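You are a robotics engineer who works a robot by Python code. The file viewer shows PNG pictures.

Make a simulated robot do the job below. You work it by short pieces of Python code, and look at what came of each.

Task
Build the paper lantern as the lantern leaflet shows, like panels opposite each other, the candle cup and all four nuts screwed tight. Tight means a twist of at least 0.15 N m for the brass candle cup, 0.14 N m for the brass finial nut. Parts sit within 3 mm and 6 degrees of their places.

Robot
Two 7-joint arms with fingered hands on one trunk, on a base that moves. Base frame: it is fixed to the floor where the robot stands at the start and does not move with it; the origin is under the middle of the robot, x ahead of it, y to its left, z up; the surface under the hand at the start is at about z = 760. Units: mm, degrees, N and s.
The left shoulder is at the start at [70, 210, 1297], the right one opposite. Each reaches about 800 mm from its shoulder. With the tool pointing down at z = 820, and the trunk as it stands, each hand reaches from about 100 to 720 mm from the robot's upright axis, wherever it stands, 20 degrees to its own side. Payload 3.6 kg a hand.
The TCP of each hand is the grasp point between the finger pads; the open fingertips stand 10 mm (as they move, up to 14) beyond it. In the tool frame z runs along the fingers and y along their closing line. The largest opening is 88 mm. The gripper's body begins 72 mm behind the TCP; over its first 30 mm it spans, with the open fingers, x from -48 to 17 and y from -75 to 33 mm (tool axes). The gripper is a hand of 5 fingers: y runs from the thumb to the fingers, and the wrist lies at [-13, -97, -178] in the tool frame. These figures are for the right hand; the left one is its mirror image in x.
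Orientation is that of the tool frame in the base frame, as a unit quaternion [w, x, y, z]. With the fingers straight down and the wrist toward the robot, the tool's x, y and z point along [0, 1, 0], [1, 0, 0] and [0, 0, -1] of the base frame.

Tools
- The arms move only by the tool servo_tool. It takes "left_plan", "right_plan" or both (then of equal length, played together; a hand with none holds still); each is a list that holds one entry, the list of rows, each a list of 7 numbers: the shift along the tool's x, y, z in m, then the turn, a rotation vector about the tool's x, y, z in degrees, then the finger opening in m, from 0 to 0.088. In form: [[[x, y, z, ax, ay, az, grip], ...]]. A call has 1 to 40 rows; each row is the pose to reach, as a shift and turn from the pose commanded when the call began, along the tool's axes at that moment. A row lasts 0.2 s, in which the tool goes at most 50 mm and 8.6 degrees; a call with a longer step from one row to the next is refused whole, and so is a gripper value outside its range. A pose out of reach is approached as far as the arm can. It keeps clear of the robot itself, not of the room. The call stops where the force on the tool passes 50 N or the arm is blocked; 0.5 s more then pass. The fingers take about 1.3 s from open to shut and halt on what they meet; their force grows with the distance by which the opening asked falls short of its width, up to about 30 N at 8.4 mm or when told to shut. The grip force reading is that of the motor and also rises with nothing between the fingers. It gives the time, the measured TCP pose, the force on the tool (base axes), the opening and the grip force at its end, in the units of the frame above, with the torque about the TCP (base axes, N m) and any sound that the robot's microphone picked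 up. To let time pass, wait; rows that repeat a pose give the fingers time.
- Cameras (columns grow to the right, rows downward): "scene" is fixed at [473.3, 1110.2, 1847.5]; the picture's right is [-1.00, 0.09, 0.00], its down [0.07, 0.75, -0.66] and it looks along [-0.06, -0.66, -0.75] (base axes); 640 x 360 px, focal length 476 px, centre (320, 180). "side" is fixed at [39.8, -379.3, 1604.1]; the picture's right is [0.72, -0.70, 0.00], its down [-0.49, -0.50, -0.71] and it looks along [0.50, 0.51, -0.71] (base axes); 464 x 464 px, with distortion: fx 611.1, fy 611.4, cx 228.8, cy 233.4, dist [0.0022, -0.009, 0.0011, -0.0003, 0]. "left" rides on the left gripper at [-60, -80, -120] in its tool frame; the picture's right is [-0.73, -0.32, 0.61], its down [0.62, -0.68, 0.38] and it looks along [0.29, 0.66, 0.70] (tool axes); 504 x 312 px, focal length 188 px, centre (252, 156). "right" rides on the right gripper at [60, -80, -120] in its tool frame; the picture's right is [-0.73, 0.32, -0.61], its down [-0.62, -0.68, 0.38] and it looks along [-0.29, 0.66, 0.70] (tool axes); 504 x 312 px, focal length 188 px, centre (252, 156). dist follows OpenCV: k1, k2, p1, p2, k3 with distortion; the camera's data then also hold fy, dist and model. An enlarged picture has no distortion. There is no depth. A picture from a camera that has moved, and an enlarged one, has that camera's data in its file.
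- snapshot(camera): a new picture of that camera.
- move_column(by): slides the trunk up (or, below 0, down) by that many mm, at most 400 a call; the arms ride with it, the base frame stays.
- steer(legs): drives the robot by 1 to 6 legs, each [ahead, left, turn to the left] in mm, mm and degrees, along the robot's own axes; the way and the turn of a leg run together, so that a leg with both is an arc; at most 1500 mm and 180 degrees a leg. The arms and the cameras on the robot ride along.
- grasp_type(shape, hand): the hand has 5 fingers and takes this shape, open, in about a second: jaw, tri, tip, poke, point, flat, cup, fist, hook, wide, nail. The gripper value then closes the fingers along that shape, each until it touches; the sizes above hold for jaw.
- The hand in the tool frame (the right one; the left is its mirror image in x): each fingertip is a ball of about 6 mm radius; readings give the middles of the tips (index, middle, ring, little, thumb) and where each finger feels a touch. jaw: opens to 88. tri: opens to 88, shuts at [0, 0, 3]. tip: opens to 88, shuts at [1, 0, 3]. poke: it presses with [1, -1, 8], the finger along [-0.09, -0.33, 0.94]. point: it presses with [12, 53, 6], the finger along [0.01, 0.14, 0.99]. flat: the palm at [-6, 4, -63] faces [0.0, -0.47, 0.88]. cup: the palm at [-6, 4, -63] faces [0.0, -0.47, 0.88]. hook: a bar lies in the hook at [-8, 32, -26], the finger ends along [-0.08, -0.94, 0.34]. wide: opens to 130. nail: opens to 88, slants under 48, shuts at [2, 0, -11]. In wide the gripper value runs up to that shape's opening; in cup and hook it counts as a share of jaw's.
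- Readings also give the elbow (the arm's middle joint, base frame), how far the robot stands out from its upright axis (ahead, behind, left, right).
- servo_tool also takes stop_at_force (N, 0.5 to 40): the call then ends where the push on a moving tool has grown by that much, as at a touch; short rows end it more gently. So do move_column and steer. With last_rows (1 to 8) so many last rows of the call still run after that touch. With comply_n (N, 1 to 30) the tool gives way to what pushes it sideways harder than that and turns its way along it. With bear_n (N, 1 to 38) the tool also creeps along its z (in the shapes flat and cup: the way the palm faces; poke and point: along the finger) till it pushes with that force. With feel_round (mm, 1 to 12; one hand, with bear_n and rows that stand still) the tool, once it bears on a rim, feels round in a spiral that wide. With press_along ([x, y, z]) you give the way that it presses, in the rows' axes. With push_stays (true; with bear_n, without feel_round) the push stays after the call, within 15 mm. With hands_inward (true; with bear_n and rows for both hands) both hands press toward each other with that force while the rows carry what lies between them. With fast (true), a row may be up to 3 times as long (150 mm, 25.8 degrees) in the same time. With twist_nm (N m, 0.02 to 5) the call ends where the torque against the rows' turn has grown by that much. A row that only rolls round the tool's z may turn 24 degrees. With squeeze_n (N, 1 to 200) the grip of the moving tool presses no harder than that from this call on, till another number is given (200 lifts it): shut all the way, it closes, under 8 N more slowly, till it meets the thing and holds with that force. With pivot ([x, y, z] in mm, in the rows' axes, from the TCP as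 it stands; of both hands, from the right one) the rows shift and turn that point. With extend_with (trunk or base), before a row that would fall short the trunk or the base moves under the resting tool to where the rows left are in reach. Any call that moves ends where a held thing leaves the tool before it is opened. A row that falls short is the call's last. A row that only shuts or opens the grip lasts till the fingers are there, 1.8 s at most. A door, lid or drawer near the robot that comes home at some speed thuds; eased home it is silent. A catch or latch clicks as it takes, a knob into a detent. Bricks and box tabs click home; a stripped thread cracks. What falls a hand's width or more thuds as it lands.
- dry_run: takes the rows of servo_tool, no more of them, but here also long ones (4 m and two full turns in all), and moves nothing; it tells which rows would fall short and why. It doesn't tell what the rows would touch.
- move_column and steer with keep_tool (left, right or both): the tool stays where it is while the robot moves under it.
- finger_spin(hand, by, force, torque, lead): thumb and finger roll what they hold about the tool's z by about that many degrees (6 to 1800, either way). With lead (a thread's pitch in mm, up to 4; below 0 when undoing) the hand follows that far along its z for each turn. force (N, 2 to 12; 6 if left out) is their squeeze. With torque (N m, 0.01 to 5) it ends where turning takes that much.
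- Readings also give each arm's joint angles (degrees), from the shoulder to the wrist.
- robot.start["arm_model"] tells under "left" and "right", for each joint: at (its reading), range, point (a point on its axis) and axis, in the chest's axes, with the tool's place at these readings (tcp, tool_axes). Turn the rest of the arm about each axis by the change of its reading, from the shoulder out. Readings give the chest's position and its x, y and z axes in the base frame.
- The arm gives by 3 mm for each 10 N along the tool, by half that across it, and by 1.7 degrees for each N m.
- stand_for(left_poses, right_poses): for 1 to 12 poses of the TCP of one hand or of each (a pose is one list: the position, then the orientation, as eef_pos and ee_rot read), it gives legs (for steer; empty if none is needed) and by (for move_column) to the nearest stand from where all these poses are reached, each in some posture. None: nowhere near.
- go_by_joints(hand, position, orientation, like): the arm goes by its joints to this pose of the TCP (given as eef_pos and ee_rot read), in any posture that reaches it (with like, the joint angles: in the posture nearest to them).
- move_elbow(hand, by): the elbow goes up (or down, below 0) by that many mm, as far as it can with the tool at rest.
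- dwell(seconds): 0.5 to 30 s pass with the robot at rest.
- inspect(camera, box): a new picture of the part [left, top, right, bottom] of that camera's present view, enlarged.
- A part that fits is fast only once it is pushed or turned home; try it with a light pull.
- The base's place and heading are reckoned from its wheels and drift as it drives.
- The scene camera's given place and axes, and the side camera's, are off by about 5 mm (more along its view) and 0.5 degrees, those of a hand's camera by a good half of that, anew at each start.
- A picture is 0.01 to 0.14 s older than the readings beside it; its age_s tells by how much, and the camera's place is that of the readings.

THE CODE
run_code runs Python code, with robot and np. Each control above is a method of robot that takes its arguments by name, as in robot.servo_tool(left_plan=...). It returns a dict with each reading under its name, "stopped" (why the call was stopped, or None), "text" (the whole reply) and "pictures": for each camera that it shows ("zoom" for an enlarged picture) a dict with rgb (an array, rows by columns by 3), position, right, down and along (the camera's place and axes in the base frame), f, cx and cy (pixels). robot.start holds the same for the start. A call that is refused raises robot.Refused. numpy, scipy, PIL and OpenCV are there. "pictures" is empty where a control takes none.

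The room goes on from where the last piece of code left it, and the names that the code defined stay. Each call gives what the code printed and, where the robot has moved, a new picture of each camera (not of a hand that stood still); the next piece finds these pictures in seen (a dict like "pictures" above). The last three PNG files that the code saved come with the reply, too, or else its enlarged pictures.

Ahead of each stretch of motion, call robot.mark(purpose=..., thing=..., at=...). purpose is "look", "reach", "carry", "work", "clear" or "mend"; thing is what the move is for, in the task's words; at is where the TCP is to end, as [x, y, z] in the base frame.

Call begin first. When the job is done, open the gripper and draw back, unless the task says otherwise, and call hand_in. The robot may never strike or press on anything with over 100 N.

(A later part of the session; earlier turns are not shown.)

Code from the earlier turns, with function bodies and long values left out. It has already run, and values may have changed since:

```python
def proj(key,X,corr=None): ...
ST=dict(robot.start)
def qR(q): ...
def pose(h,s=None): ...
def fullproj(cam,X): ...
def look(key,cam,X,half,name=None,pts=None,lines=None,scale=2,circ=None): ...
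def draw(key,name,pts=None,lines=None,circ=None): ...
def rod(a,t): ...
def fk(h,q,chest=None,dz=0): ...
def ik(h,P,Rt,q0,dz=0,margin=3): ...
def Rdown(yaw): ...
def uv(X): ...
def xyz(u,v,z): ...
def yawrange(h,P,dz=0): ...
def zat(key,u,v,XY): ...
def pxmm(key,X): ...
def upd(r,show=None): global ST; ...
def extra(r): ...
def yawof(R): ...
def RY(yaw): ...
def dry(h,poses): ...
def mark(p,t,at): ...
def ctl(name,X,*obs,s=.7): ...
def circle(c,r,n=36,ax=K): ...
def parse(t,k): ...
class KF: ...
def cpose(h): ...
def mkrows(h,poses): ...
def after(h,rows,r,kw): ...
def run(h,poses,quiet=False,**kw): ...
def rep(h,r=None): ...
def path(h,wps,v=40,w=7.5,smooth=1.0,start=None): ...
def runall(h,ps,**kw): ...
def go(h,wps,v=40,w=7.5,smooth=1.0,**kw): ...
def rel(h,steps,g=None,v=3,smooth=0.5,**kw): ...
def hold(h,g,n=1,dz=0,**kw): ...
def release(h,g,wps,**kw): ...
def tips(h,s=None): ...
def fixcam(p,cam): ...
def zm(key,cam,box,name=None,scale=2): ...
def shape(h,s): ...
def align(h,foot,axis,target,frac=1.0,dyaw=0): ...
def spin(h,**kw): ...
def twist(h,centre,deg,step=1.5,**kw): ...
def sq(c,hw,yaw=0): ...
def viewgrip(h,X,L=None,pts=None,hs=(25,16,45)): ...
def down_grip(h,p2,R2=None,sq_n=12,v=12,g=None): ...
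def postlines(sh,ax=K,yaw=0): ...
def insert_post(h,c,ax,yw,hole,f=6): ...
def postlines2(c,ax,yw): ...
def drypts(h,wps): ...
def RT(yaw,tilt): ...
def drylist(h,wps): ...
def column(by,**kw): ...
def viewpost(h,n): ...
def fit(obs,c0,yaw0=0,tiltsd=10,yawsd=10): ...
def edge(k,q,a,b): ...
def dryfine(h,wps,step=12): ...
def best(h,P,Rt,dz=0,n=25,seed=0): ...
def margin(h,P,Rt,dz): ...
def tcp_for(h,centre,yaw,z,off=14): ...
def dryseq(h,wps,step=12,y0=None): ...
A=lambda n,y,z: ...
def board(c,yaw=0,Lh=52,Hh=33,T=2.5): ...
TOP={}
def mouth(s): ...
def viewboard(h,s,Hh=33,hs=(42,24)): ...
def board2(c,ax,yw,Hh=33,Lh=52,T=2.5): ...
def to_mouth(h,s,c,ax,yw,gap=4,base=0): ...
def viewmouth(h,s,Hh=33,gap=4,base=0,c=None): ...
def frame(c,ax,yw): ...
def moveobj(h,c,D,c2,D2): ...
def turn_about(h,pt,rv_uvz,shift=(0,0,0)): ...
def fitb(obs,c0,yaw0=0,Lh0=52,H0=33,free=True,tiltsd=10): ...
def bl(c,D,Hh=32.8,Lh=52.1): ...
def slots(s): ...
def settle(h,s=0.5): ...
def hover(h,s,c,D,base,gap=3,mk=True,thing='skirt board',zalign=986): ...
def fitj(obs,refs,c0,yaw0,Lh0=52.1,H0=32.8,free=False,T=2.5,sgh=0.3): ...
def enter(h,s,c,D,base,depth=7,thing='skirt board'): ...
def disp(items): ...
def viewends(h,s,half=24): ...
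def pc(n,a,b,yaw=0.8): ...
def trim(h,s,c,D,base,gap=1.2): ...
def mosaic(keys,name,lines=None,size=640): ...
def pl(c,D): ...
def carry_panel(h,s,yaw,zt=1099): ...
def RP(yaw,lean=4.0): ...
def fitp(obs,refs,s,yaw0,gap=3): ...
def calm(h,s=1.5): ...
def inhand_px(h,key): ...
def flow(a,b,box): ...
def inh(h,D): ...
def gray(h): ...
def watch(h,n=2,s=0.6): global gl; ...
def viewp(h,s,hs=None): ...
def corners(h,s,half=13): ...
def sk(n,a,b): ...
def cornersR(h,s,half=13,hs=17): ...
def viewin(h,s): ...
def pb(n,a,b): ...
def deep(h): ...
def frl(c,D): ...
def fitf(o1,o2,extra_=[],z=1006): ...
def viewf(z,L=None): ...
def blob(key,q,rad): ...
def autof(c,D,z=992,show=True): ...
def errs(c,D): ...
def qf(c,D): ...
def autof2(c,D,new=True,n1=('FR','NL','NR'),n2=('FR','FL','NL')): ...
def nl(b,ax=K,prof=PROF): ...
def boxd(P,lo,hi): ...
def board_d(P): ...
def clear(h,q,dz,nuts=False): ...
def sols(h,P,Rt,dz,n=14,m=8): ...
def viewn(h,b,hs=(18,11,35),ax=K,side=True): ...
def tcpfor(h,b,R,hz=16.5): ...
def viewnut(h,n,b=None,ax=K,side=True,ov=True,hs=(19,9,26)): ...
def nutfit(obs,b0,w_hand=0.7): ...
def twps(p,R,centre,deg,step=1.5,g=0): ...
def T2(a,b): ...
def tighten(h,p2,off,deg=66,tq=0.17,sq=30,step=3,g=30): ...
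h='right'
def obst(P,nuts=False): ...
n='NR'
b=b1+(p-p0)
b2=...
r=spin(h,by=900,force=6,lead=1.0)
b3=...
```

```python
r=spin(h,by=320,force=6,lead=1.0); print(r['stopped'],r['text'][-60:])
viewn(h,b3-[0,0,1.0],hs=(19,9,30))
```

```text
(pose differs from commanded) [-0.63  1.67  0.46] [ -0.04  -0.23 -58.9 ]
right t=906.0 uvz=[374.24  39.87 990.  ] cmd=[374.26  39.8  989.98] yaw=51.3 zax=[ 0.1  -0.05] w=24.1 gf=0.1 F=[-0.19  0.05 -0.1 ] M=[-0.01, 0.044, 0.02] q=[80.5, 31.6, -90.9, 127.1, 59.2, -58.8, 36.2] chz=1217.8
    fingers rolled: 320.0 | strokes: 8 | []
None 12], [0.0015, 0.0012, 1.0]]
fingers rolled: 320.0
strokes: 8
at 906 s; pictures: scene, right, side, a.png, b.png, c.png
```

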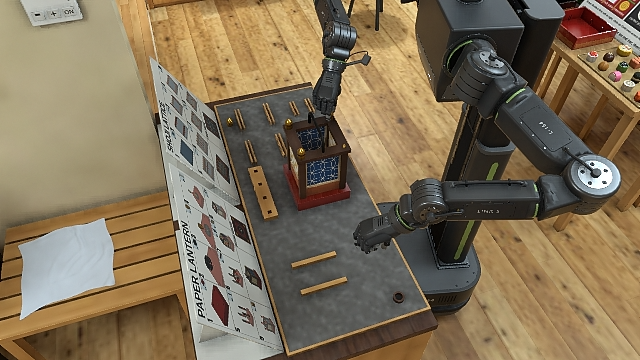

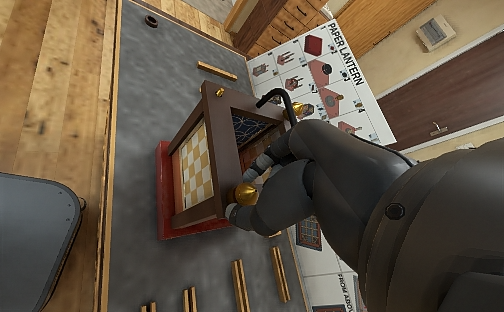

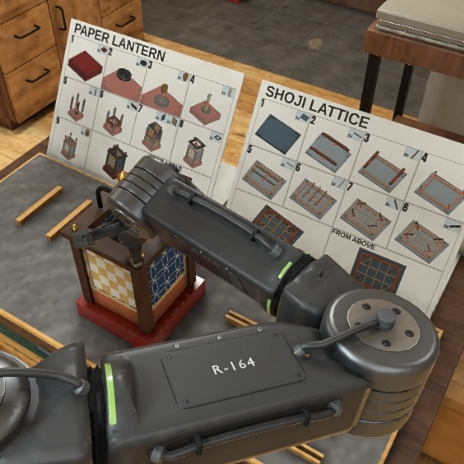

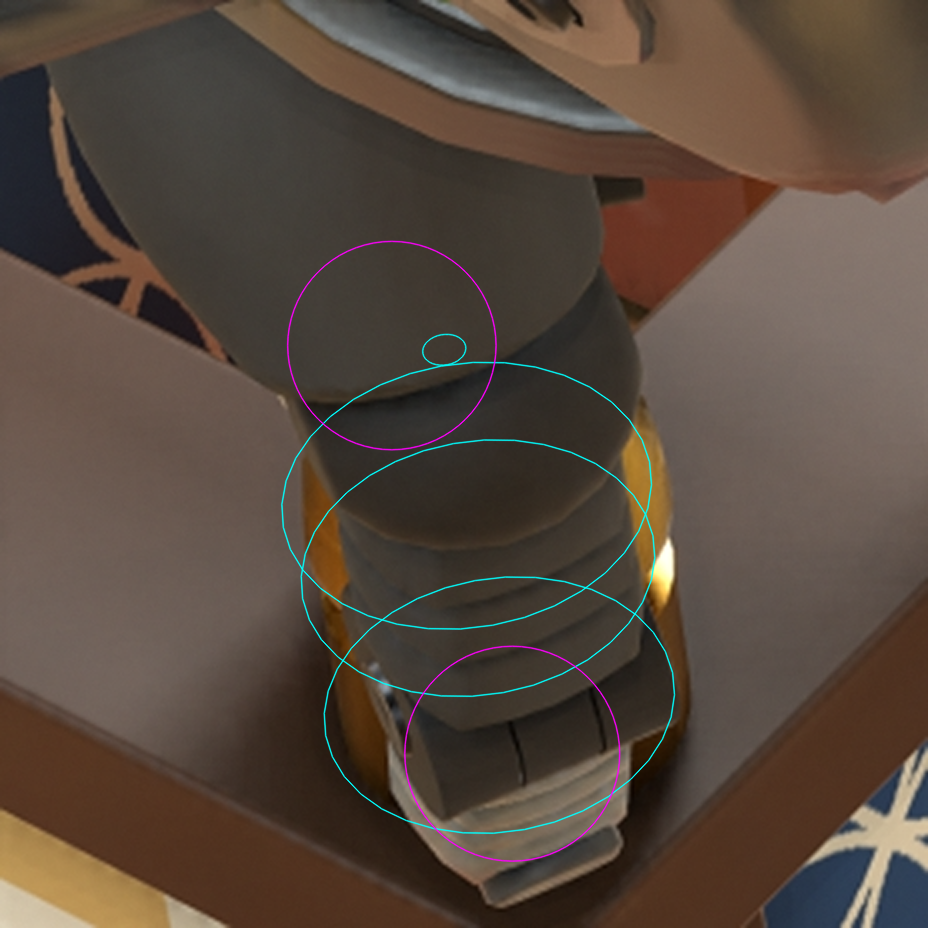

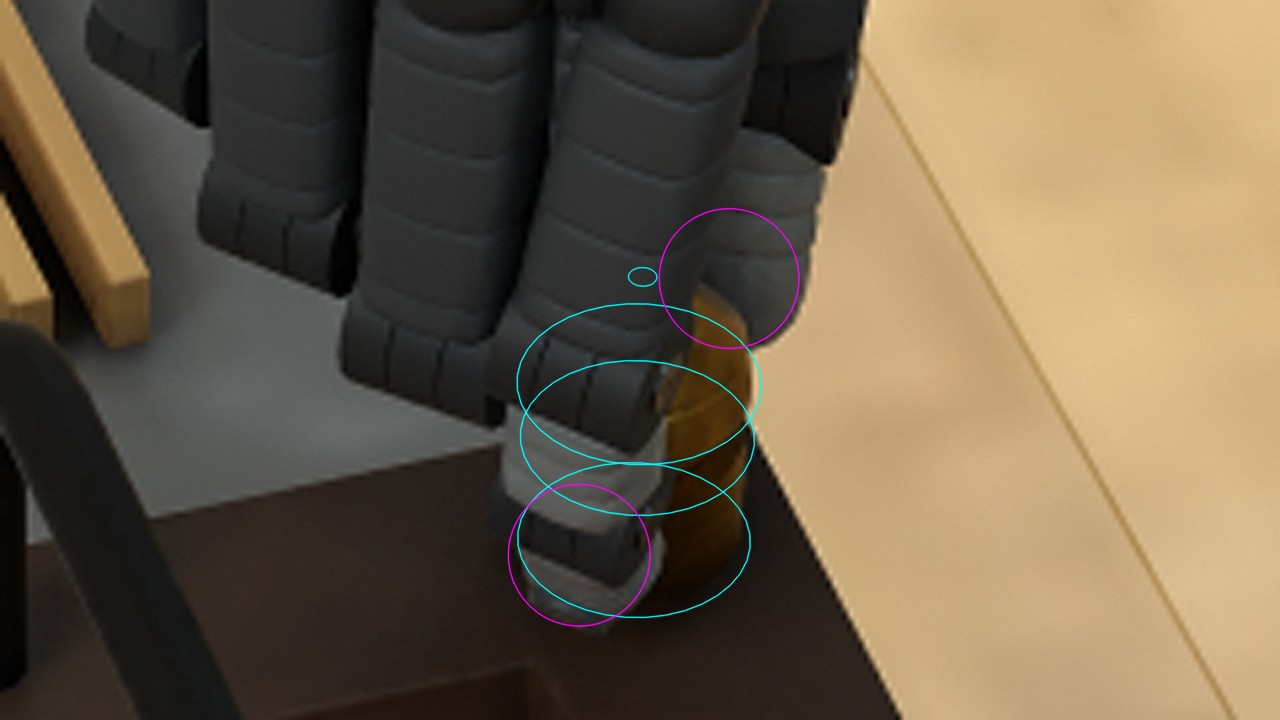

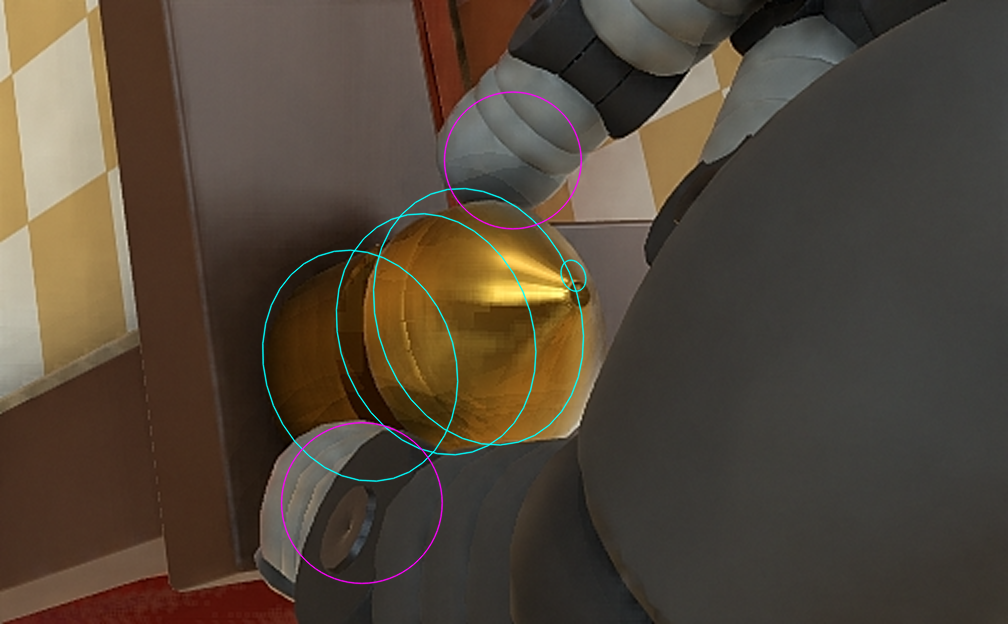

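```python
b4,ax=nutfit([('f1',(328,650),'side'),('f1',(683,640),'side'),('f1',(362,782),'rim'),('f1',(660,772),'rim'),('f2',(742,505),'side'),('f2',(705,585),'rim'),('f3',(577,292),'tip'),('f3',(263,370),'rim')],b3-[0,0,1],w_hand=1.5)
p,R=cpose(h); c=np.r_[b4[:2],p[2]]
dry(h,twps(p,R,c,57,step=3))
for k in('f1','f2','f3'): print(k,[proj(k,t)[0].round() for t in tips(h)[[0,4]]])
print(ST[h+'_fingertips'],uv(tips(h)[[0,4]].mean(0)))
```

```text
nut [376.06  38.02 973.02] lean [-1.11 -1.28] sd [0.25 0.44 0.26 3.07 2.87] res [0.1 0.2 0.2 0.1 0.3 0.1 0.5 0.5]
dry 19 : every row is in reach | right fingertips at the last pose, as now bent (base frame): [[374.0, 132.0, 985.0], [354.0, 122.0, 1029.0], [353.0, 108.0, 1036.0], [354.0, 99.0, 1041.0], [338.0, 127.0, 987.0]]
f1 [array([392., 346.]), array([512., 754.])]
f2 [array([579., 555.]), array([729., 279.])]
f3 [array([513., 160.]), array([362., 503.])]
[[-0.8, 17.9, 4.4], [-7.5, -2.1, -40.3], [-21.1, -6.3, -46.8], [-30.0, -7.2, -52.6], [0.3, -17.7, 2.0]] [374.52  39.72 986.78]
at 906 s; pictures: scene, side
```

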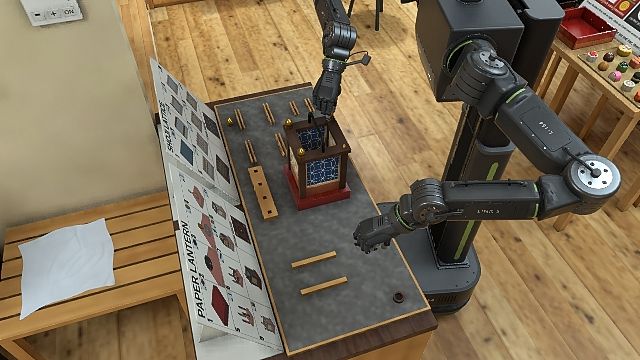

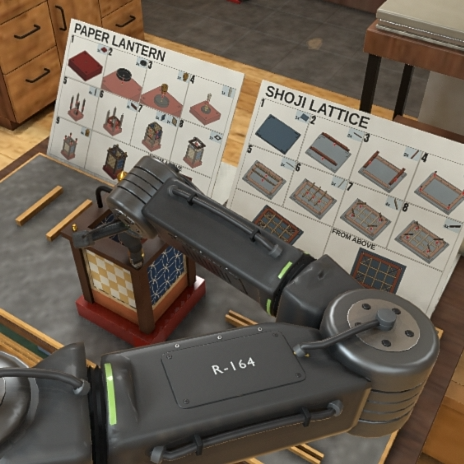

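```python
p,R=cpose(h); p2=p+xyz(1.4,-3.4,-1.0); mark('work','brass finial nut',p2)
r=tighten(h,p2,(0.3,2.0),deg=54,tq=0.17)
viewn(h,b4,hs=(19,9,30))
```

```text
right t=907.8 uvz=[376.6  36.5 987.6] cmd=[375.88  36.33 988.44] yaw=51.2 zax=[0.13 0.  ] w=12.8 gf=29.6 F=[1.96 2.09 0.5 ] M=[0.107, -0.109, -0.02] q=[80.3, 32.4, -90.9, 126.9, 59.1, -58.2, 35.4] chz=1217.8
    right joints allow a turn about the tool's z of: [140.0, -140.0] | ['right_touch: [[1.4, 9.0, 2.7], -, -, -, [1.1, -10.4, 0.9]]']
mid [-0.1  -0.35  2.05] 12.8
right t=909.5 uvz=[376.04  36.33 987.6 ] cmd=[375.94  36.33 988.11] yaw=51.2 zax=[0.08 0.  ] w=31.9 gf=0.0 F=[0.07 0.29 0.  ] M=[0.007, -0.012, 0.02] q=[80.4, 32.3, -91.0, 126.8, 59.4, -58.3, 35.3] chz=1217.8
    right joints allow a turn about the tool's z of: [140.0, -140.0] | []
at 909 s; pictures: scene, right, side, a.png, b.png, c.png
```

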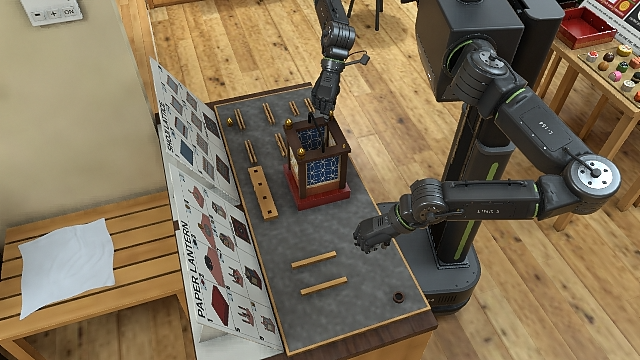

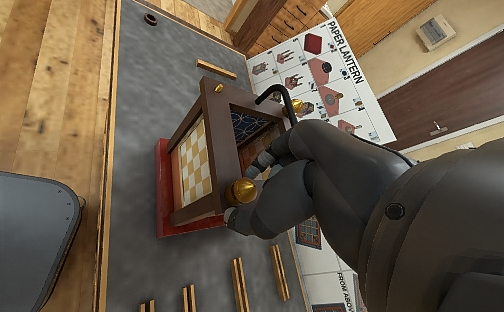

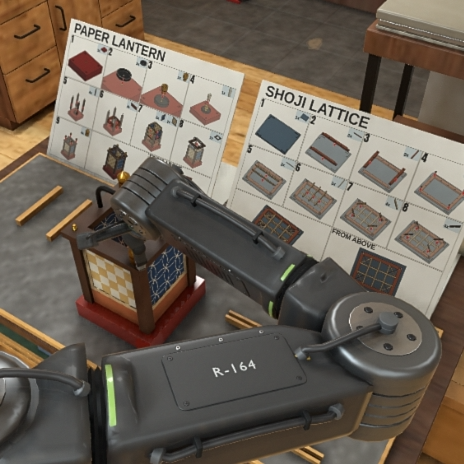

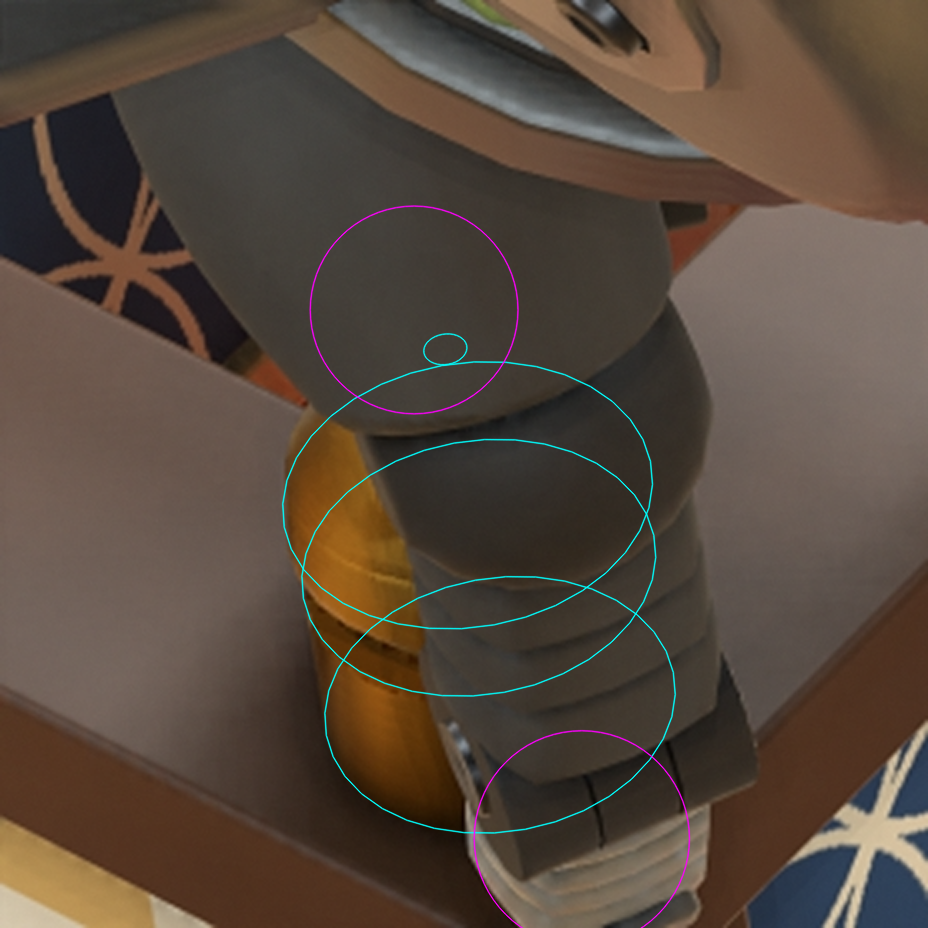

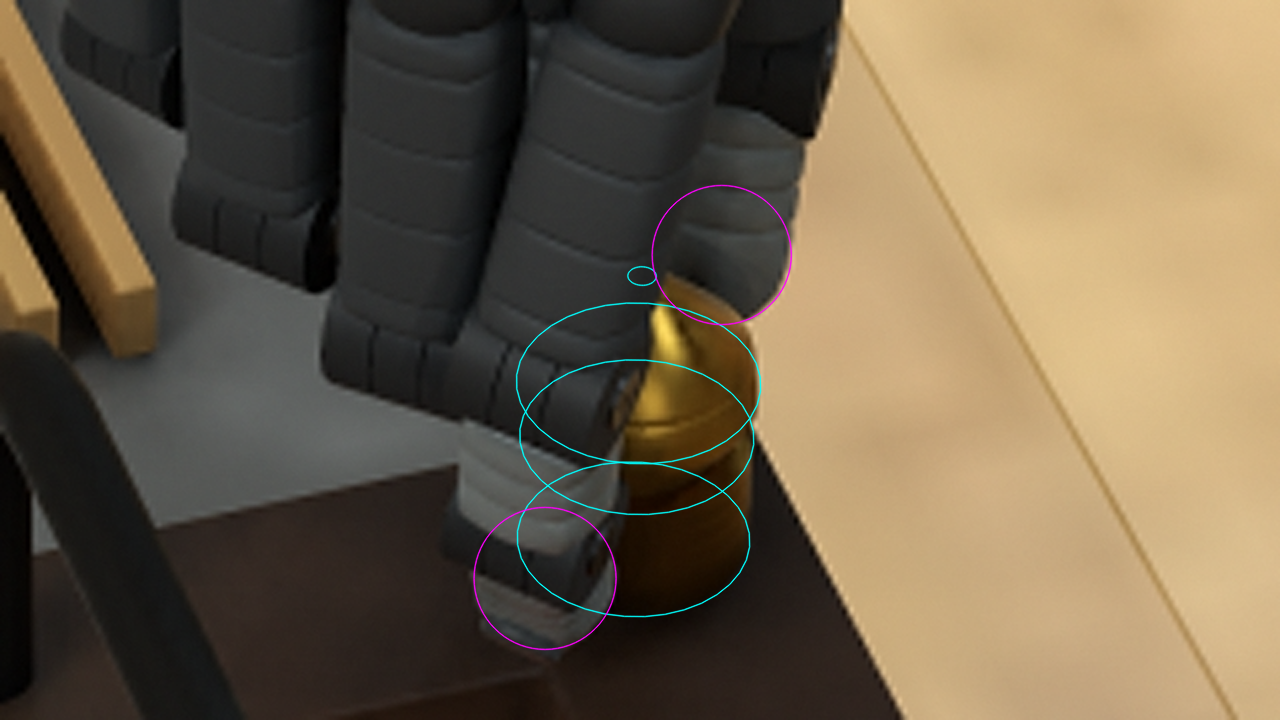

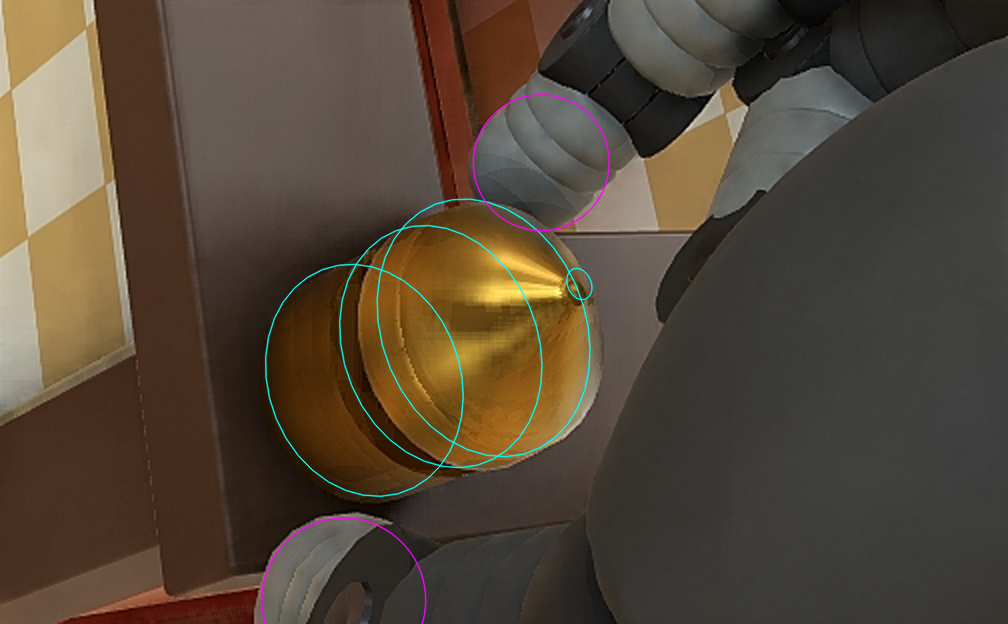

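```python
def tighten(h,p2,deg=54,tq=0.17,sq=30,step=3,g=30):
    _,R=cpose(h)
    r=run(h,[(p2,R,24),(p2,R,0),(p2,R,0)],squeeze_n=sq)
    t=np.array(ST[h+'_fingertips'],float); m=(t[0]+t[4])/2; print('mid',m,ST[h+'_width'])
    if ST[h+'_width']<10.5 or r['stopped']:
        p,R=cpose(h); run(h,[(p,R,g)]); return None
    p,R=cpose(h); c=p+R@np.r_[np.clip(m[:2],-1.5,1.5),0]
    r=run(h,twps(p,R,c,deg,step=step),twist_nm=tq); print(r['stopped'])
    p,R=cpose(h); run(h,[(p,R,g)]); return r
p,R=cpose(h); p2=p+xyz(0.3,1.7,0.3); mark('work','brass finial nut',p2)
r=tighten(h,p2,deg=54,tq=0.17)
viewn(h,b4,hs=(19,9,30))
```

```text
right t=911.1 uvz=[377.47  36.7  987.2 ] cmd=[376.59  37.65 988.07] yaw=51.2 zax=[0.08 0.03] w=16.2 gf=30.3 F=[ 1.24 -1.23 -0.4 ] M=[0.07, -0.048, -0.08] q=[80.3, 32.0, -90.9, 126.7, 59.1, -58.4, 35.6] chz=1217.8
    right joints allow a turn about the tool's z of: [140.0, -140.0] | ['right_touch: [[1.3, 10.7, 1.6], -, -, -, [0.2, -10.0, 0.4]]']
mid [ 0.5  -0.4   1.95] 16.2
   (pose differs from commanded) [ 0.05 -0.46 -1.27] [ 0.25 -0.35  4.1 ]
right t=916.3 uvz=[376.45  36.74 986.8 ] cmd=[376.45  36.75 986.83] yaw=10.3 zax=[0.41 0.23] w=14.9 gf=30.3 F=[ 0.37 -1.02  0.4 ] M=[-0.012, -0.09, 0.14] q=[92.0, 20.7, -102.1, 131.6, 45.6, -80.3, 93.6] chz=1212.9
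    right joints allow a turn about the tool's z of: [100.0, -190.0] | stopped in row 15 (right hand): the torque grew by the amount asked; the commanded pose is now the measured one | ['right_touch: [[1.3, 9.7, 2.1], -, -, -, [1.3, -10.0, -1.1]]']
stopped in row 15 (right hand): the torque grew by the amount asked; the commanded pose is now the measured one
right t=918.0 uvz=[376.21  37.01 986.7 ] cmd=[376.33  36.88 986.77] yaw=10.3 zax=[0.33 0.15] w=30.9 gf=0.0 F=[0.19 0.36 0.4 ] M=[-0.017, -0.027, 0.02] q=[92.0, 20.7, -102.1, 131.5, 45.8, -80.5, 93.7] chz=1213.0
    right joints allow a turn about the tool's z of: [100.0, -190.0] | []
at 918 s; pictures: scene, right, side, a.png, b.png, c.png
```

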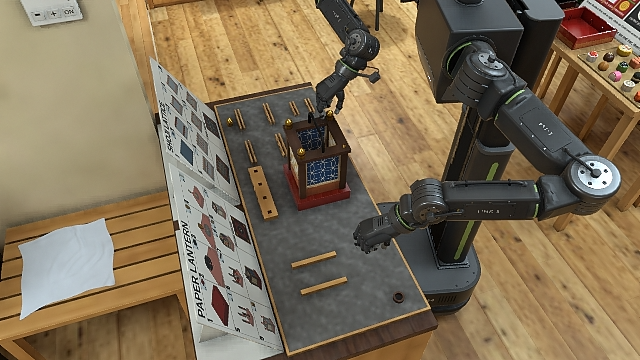

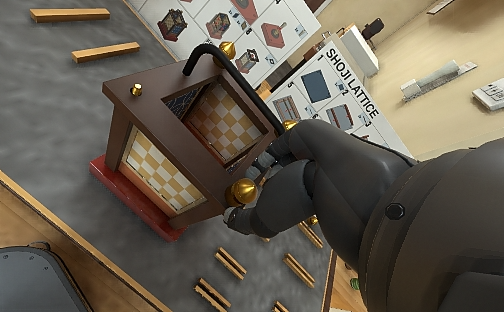

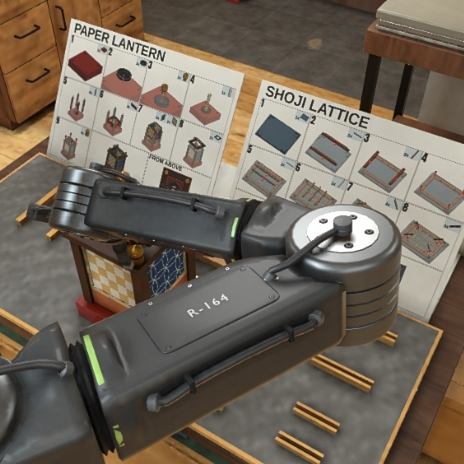

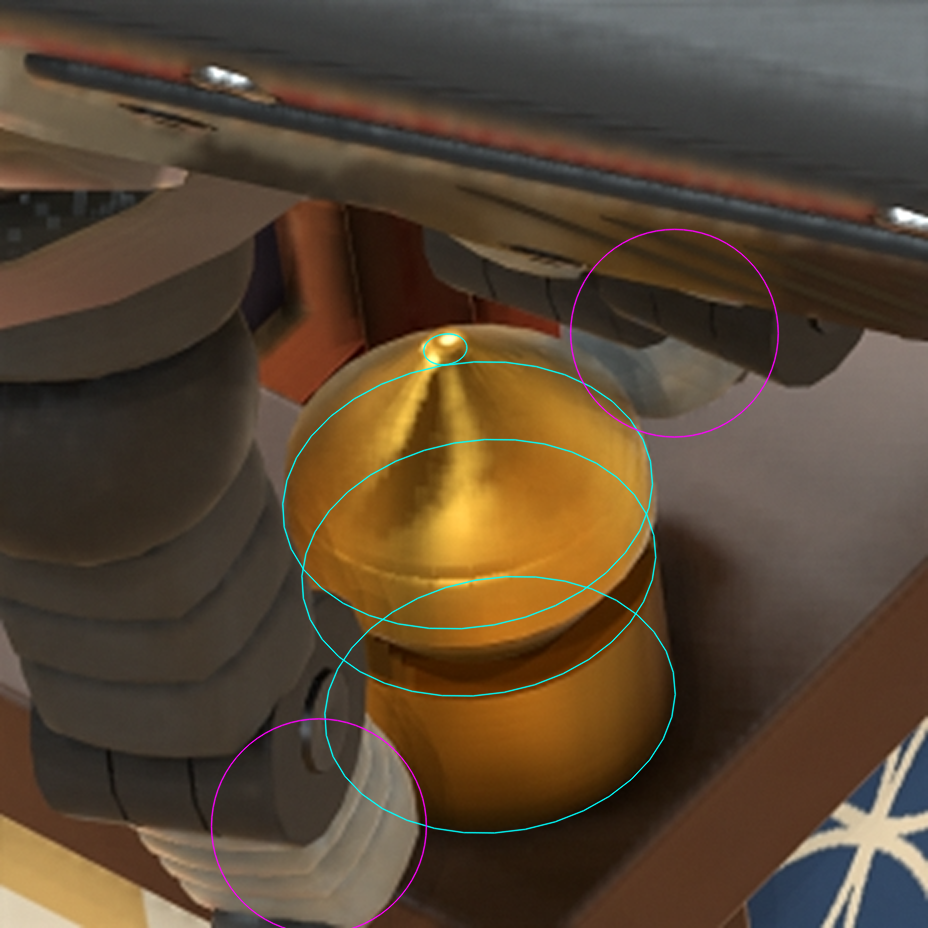

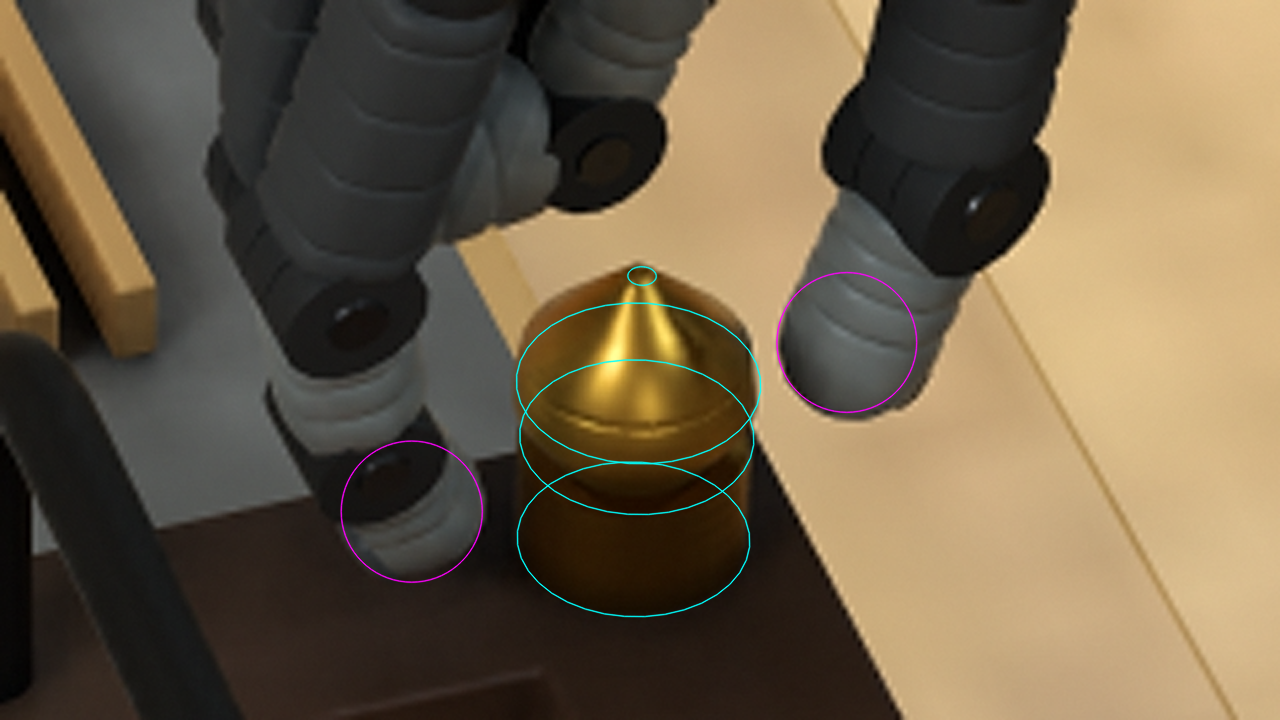

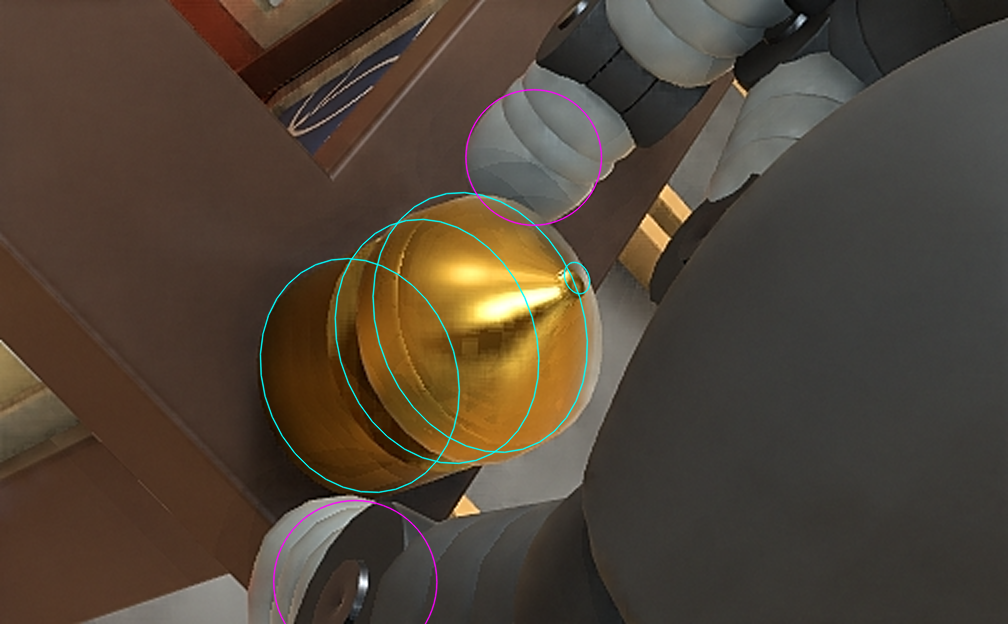

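```python
def tighten(h,p2,deg=57,goal=0.20,sq=30,step=3,g=30):
    _,R=cpose(h)
    r=run(h,[(p2,R,24),(p2,R,0),(p2,R,0)],squeeze_n=sq)
    t=np.array(ST[h+'_fingertips'],float); m=(t[0]+t[4])/2; m0=ST[h+'_moment'][2]; print('mid',m,ST[h+'_width'],m0)
    if ST[h+'_width']<10.5 or r['stopped']:
        p,R=cpose(h); run(h,[(p,R,g)]); return None
    p,R=cpose(h); c=p+R@np.r_[np.clip(m[:2],-1.5,1.5),0]
    r=run(h,twps(p,R,c,deg,step=step),twist_nm=float(np.clip(goal-0.8*m0,0.16,0.27))); print(r['stopped'])
    if r['stopped'] and 'torque' in r['stopped'] and ST[h+'_moment'][2]<0.175:
        p,R=cpose(h); r=run(h,twps(p,R,c,12,step=step),twist_nm=0.05); print(r['stopped'])
    p,R=cpose(h); run(h,[(p,R,g)]); return r
Rg=RY(72); Pg=np.r_[b4[:2],989]-Rg@np.array([0.3,-0.4,0])
mark('work','brass finial nut',Pg)
go(h,[(Pg,Rg,29)],w=8)
viewn(h,b4,hs=(19,9,30))
```

```text
right t=920.5 uvz=[376.64  39.17 989.2 ] cmd=[376.52  38.59 989.07] yaw=72.0 zax=[ 0.07 -0.02] w=29.3 gf=0.1 F=[ 0.1  -0.44 -0.2 ] M=[-0.031, -0.044, -0.01] q=[106.5, 26.5, -117.5, 120.1, 88.8, -28.6, 6.7] chz=1218.6
    right joints allow a turn about the tool's z of: [0.0, 0.0] | []
at 921 s; pictures: scene, right, side, a.png, b.png, c.png
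```

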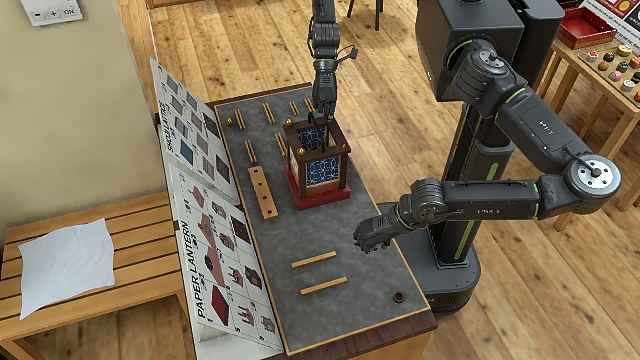

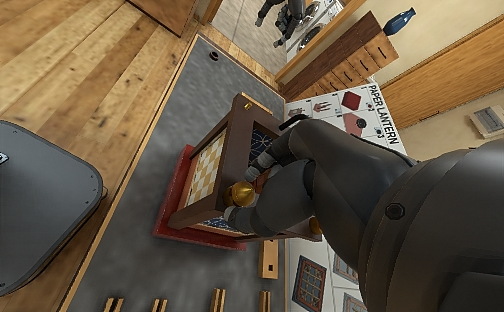

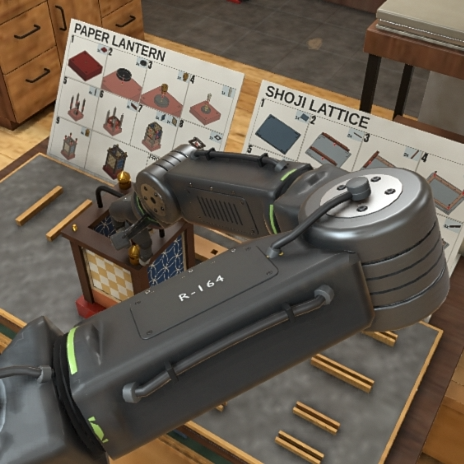

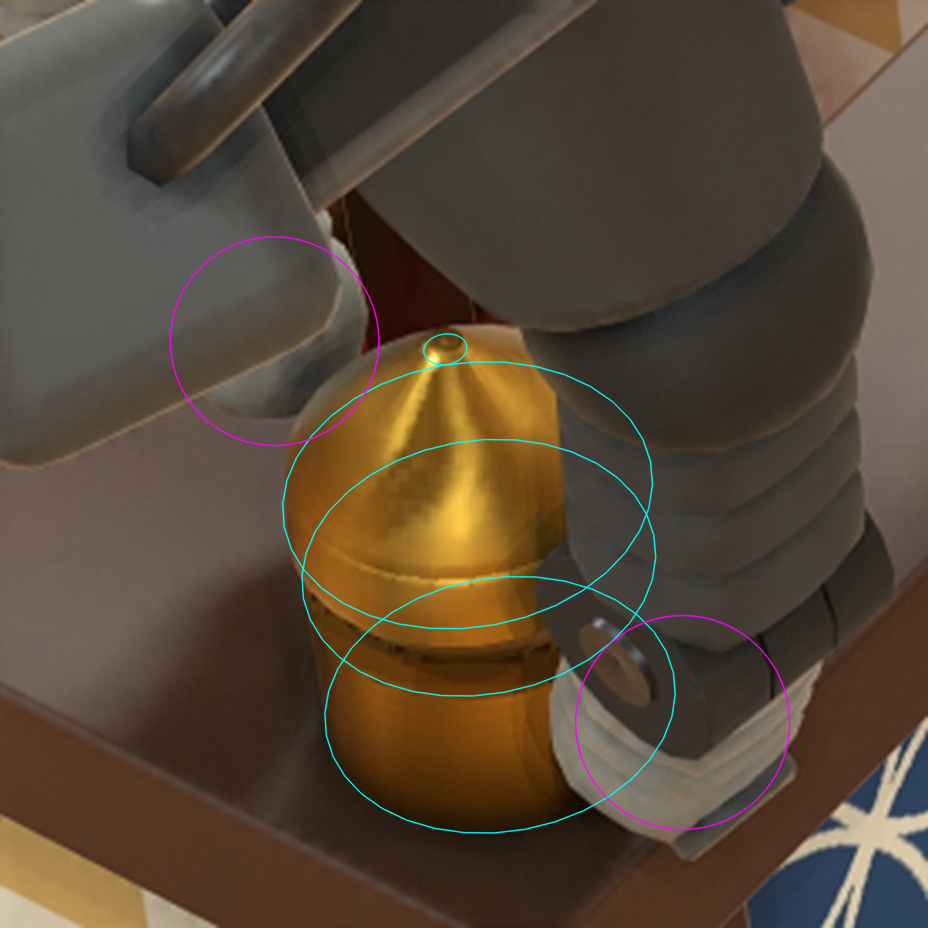

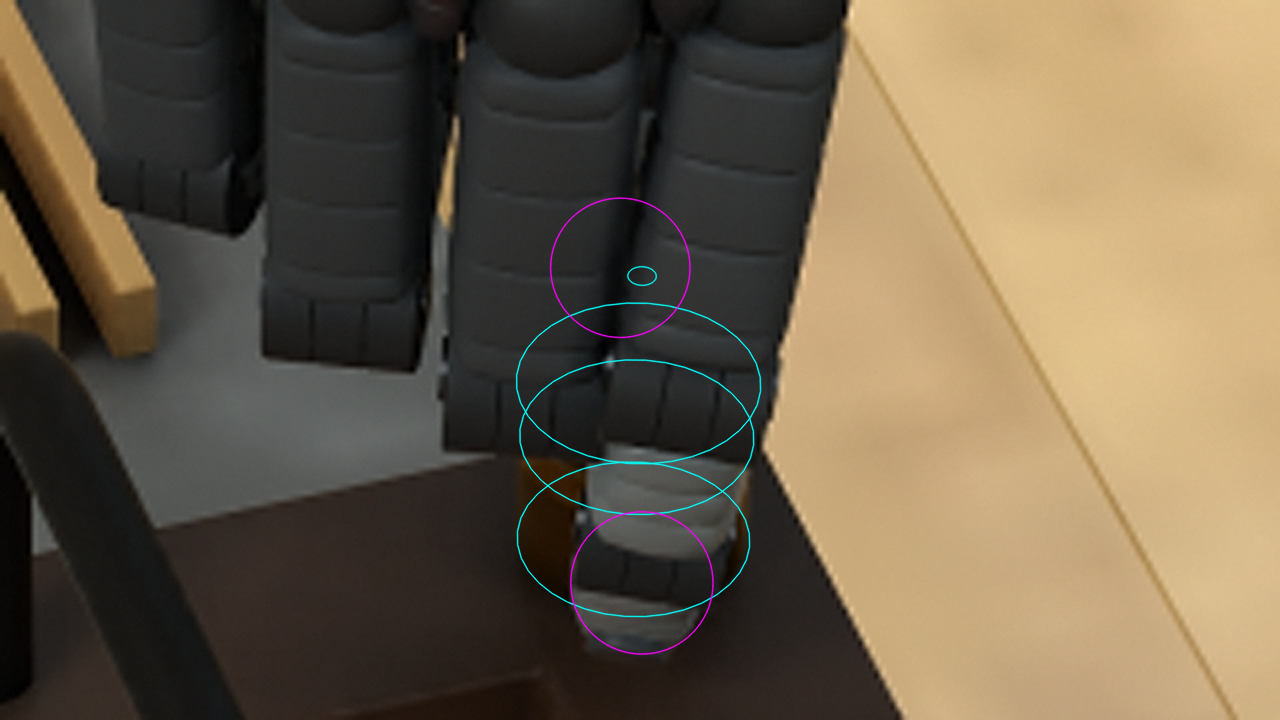

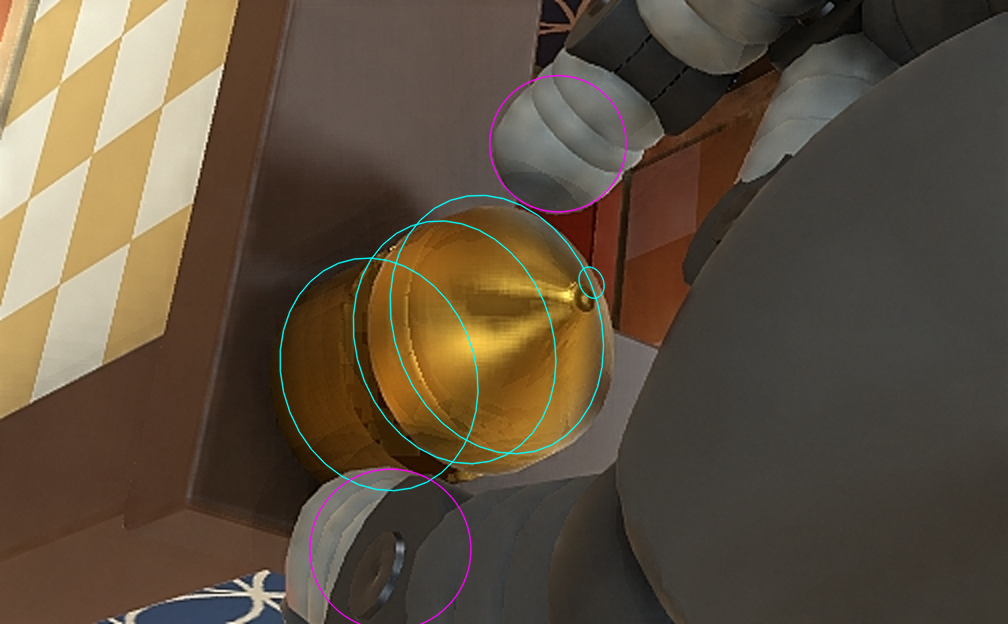

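```python
p,R=cpose(h); p2=p+xyz(-0.5,-1.4,-0.3)
r=dry(h,[(p2,R,29)]+twps(p2,R,p2,57,step=3))
```

```text
dry 20 : every row is in reach | right fingertips at the last pose, as now bent (base frame): [[374.0, 136.0, 986.0], [357.0, 118.0, 1029.0], [361.0, 105.0, 1036.0], [364.0, 96.0, 1041.0], [338.0, 116.0, 987.0]]
at 921 s; pictures: scene, side
```

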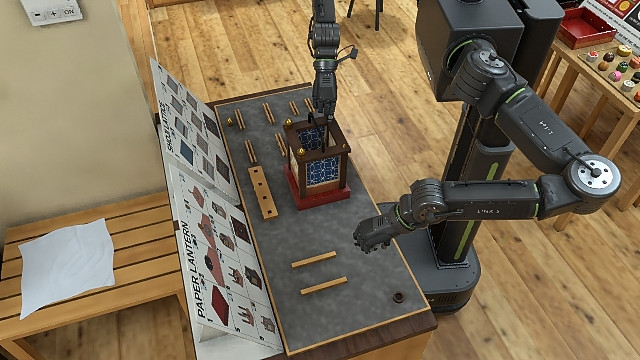

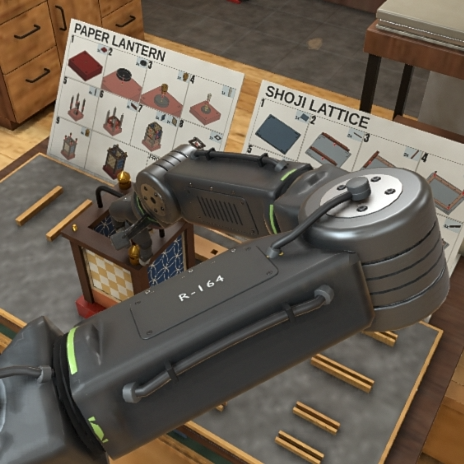

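```python
mark('work','brass finial nut',p2)
r=tighten(h,p2,deg=57,goal=0.20)
viewn(h,b4,hs=(19,9,30))
```

```text
right t=922.1 uvz=[374.24  37.39 988.6 ] cmd=[375.57  37.24 988.72] yaw=72.0 zax=[ 0.12 -0.  ] w=16.4 gf=21.9 F=[-0.44  0.31 -0.1 ] M=[0.019, -0.005, 0.08] q=[106.4, 26.8, -117.7, 120.5, 88.4, -28.5, 6.8] chz=1218.6
    right joints allow a turn about the tool's z of: [0.0, 0.0] | ['right_touch: [[-0.4, 9.4, 1.0], -, -, -, [-1.2, -9.1, 0.2]]']
mid [-0.45 -0.4   1.85] 16.4 0.08
   (pose differs from commanded) [-1.57  0.45  0.38] [0.07 0.1  3.51]
right t=925.5 uvz=[374.34  37.78 989.1 ] cmd=[374.38  37.77 989.09] yaw=42.5 zax=[ 0. -0.] w=11.9 gf=30.0 F=[-2.21  0.65 -0.3 ] M=[0.007, -0.012, 0.02] q=[102.1, 26.8, -112.3, 128.8, 53.4, -47.2, 62.6] chz=1217.2
    right joints allow a turn about the tool's z of: [130.0, -20.0] | stopped in row 11 (right hand): the held thing left the tool; the commanded pose is now the measured one | []
stopped in row 11 (right hand): the held thing left the tool; the commanded pose is now the measured one
right t=926.6 uvz=[375.72  37.95 989.8 ] cmd=[375.04  37.86 989.44] yaw=42.6 zax=[-0.03 -0.05] w=29.2 gf=0.0 F=[-0.19 -0.36  0.  ] M=[0.007, -0.053, 0.01] q=[102.2, 26.8, -112.3, 128.9, 53.5, -47.1, 62.4] chz=1217.2
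    right joints allow a turn about the tool's z of: [130.0, -20.0] | []
at 927 s; pictures: scene, right, side, a.png, b.png, c.png
```

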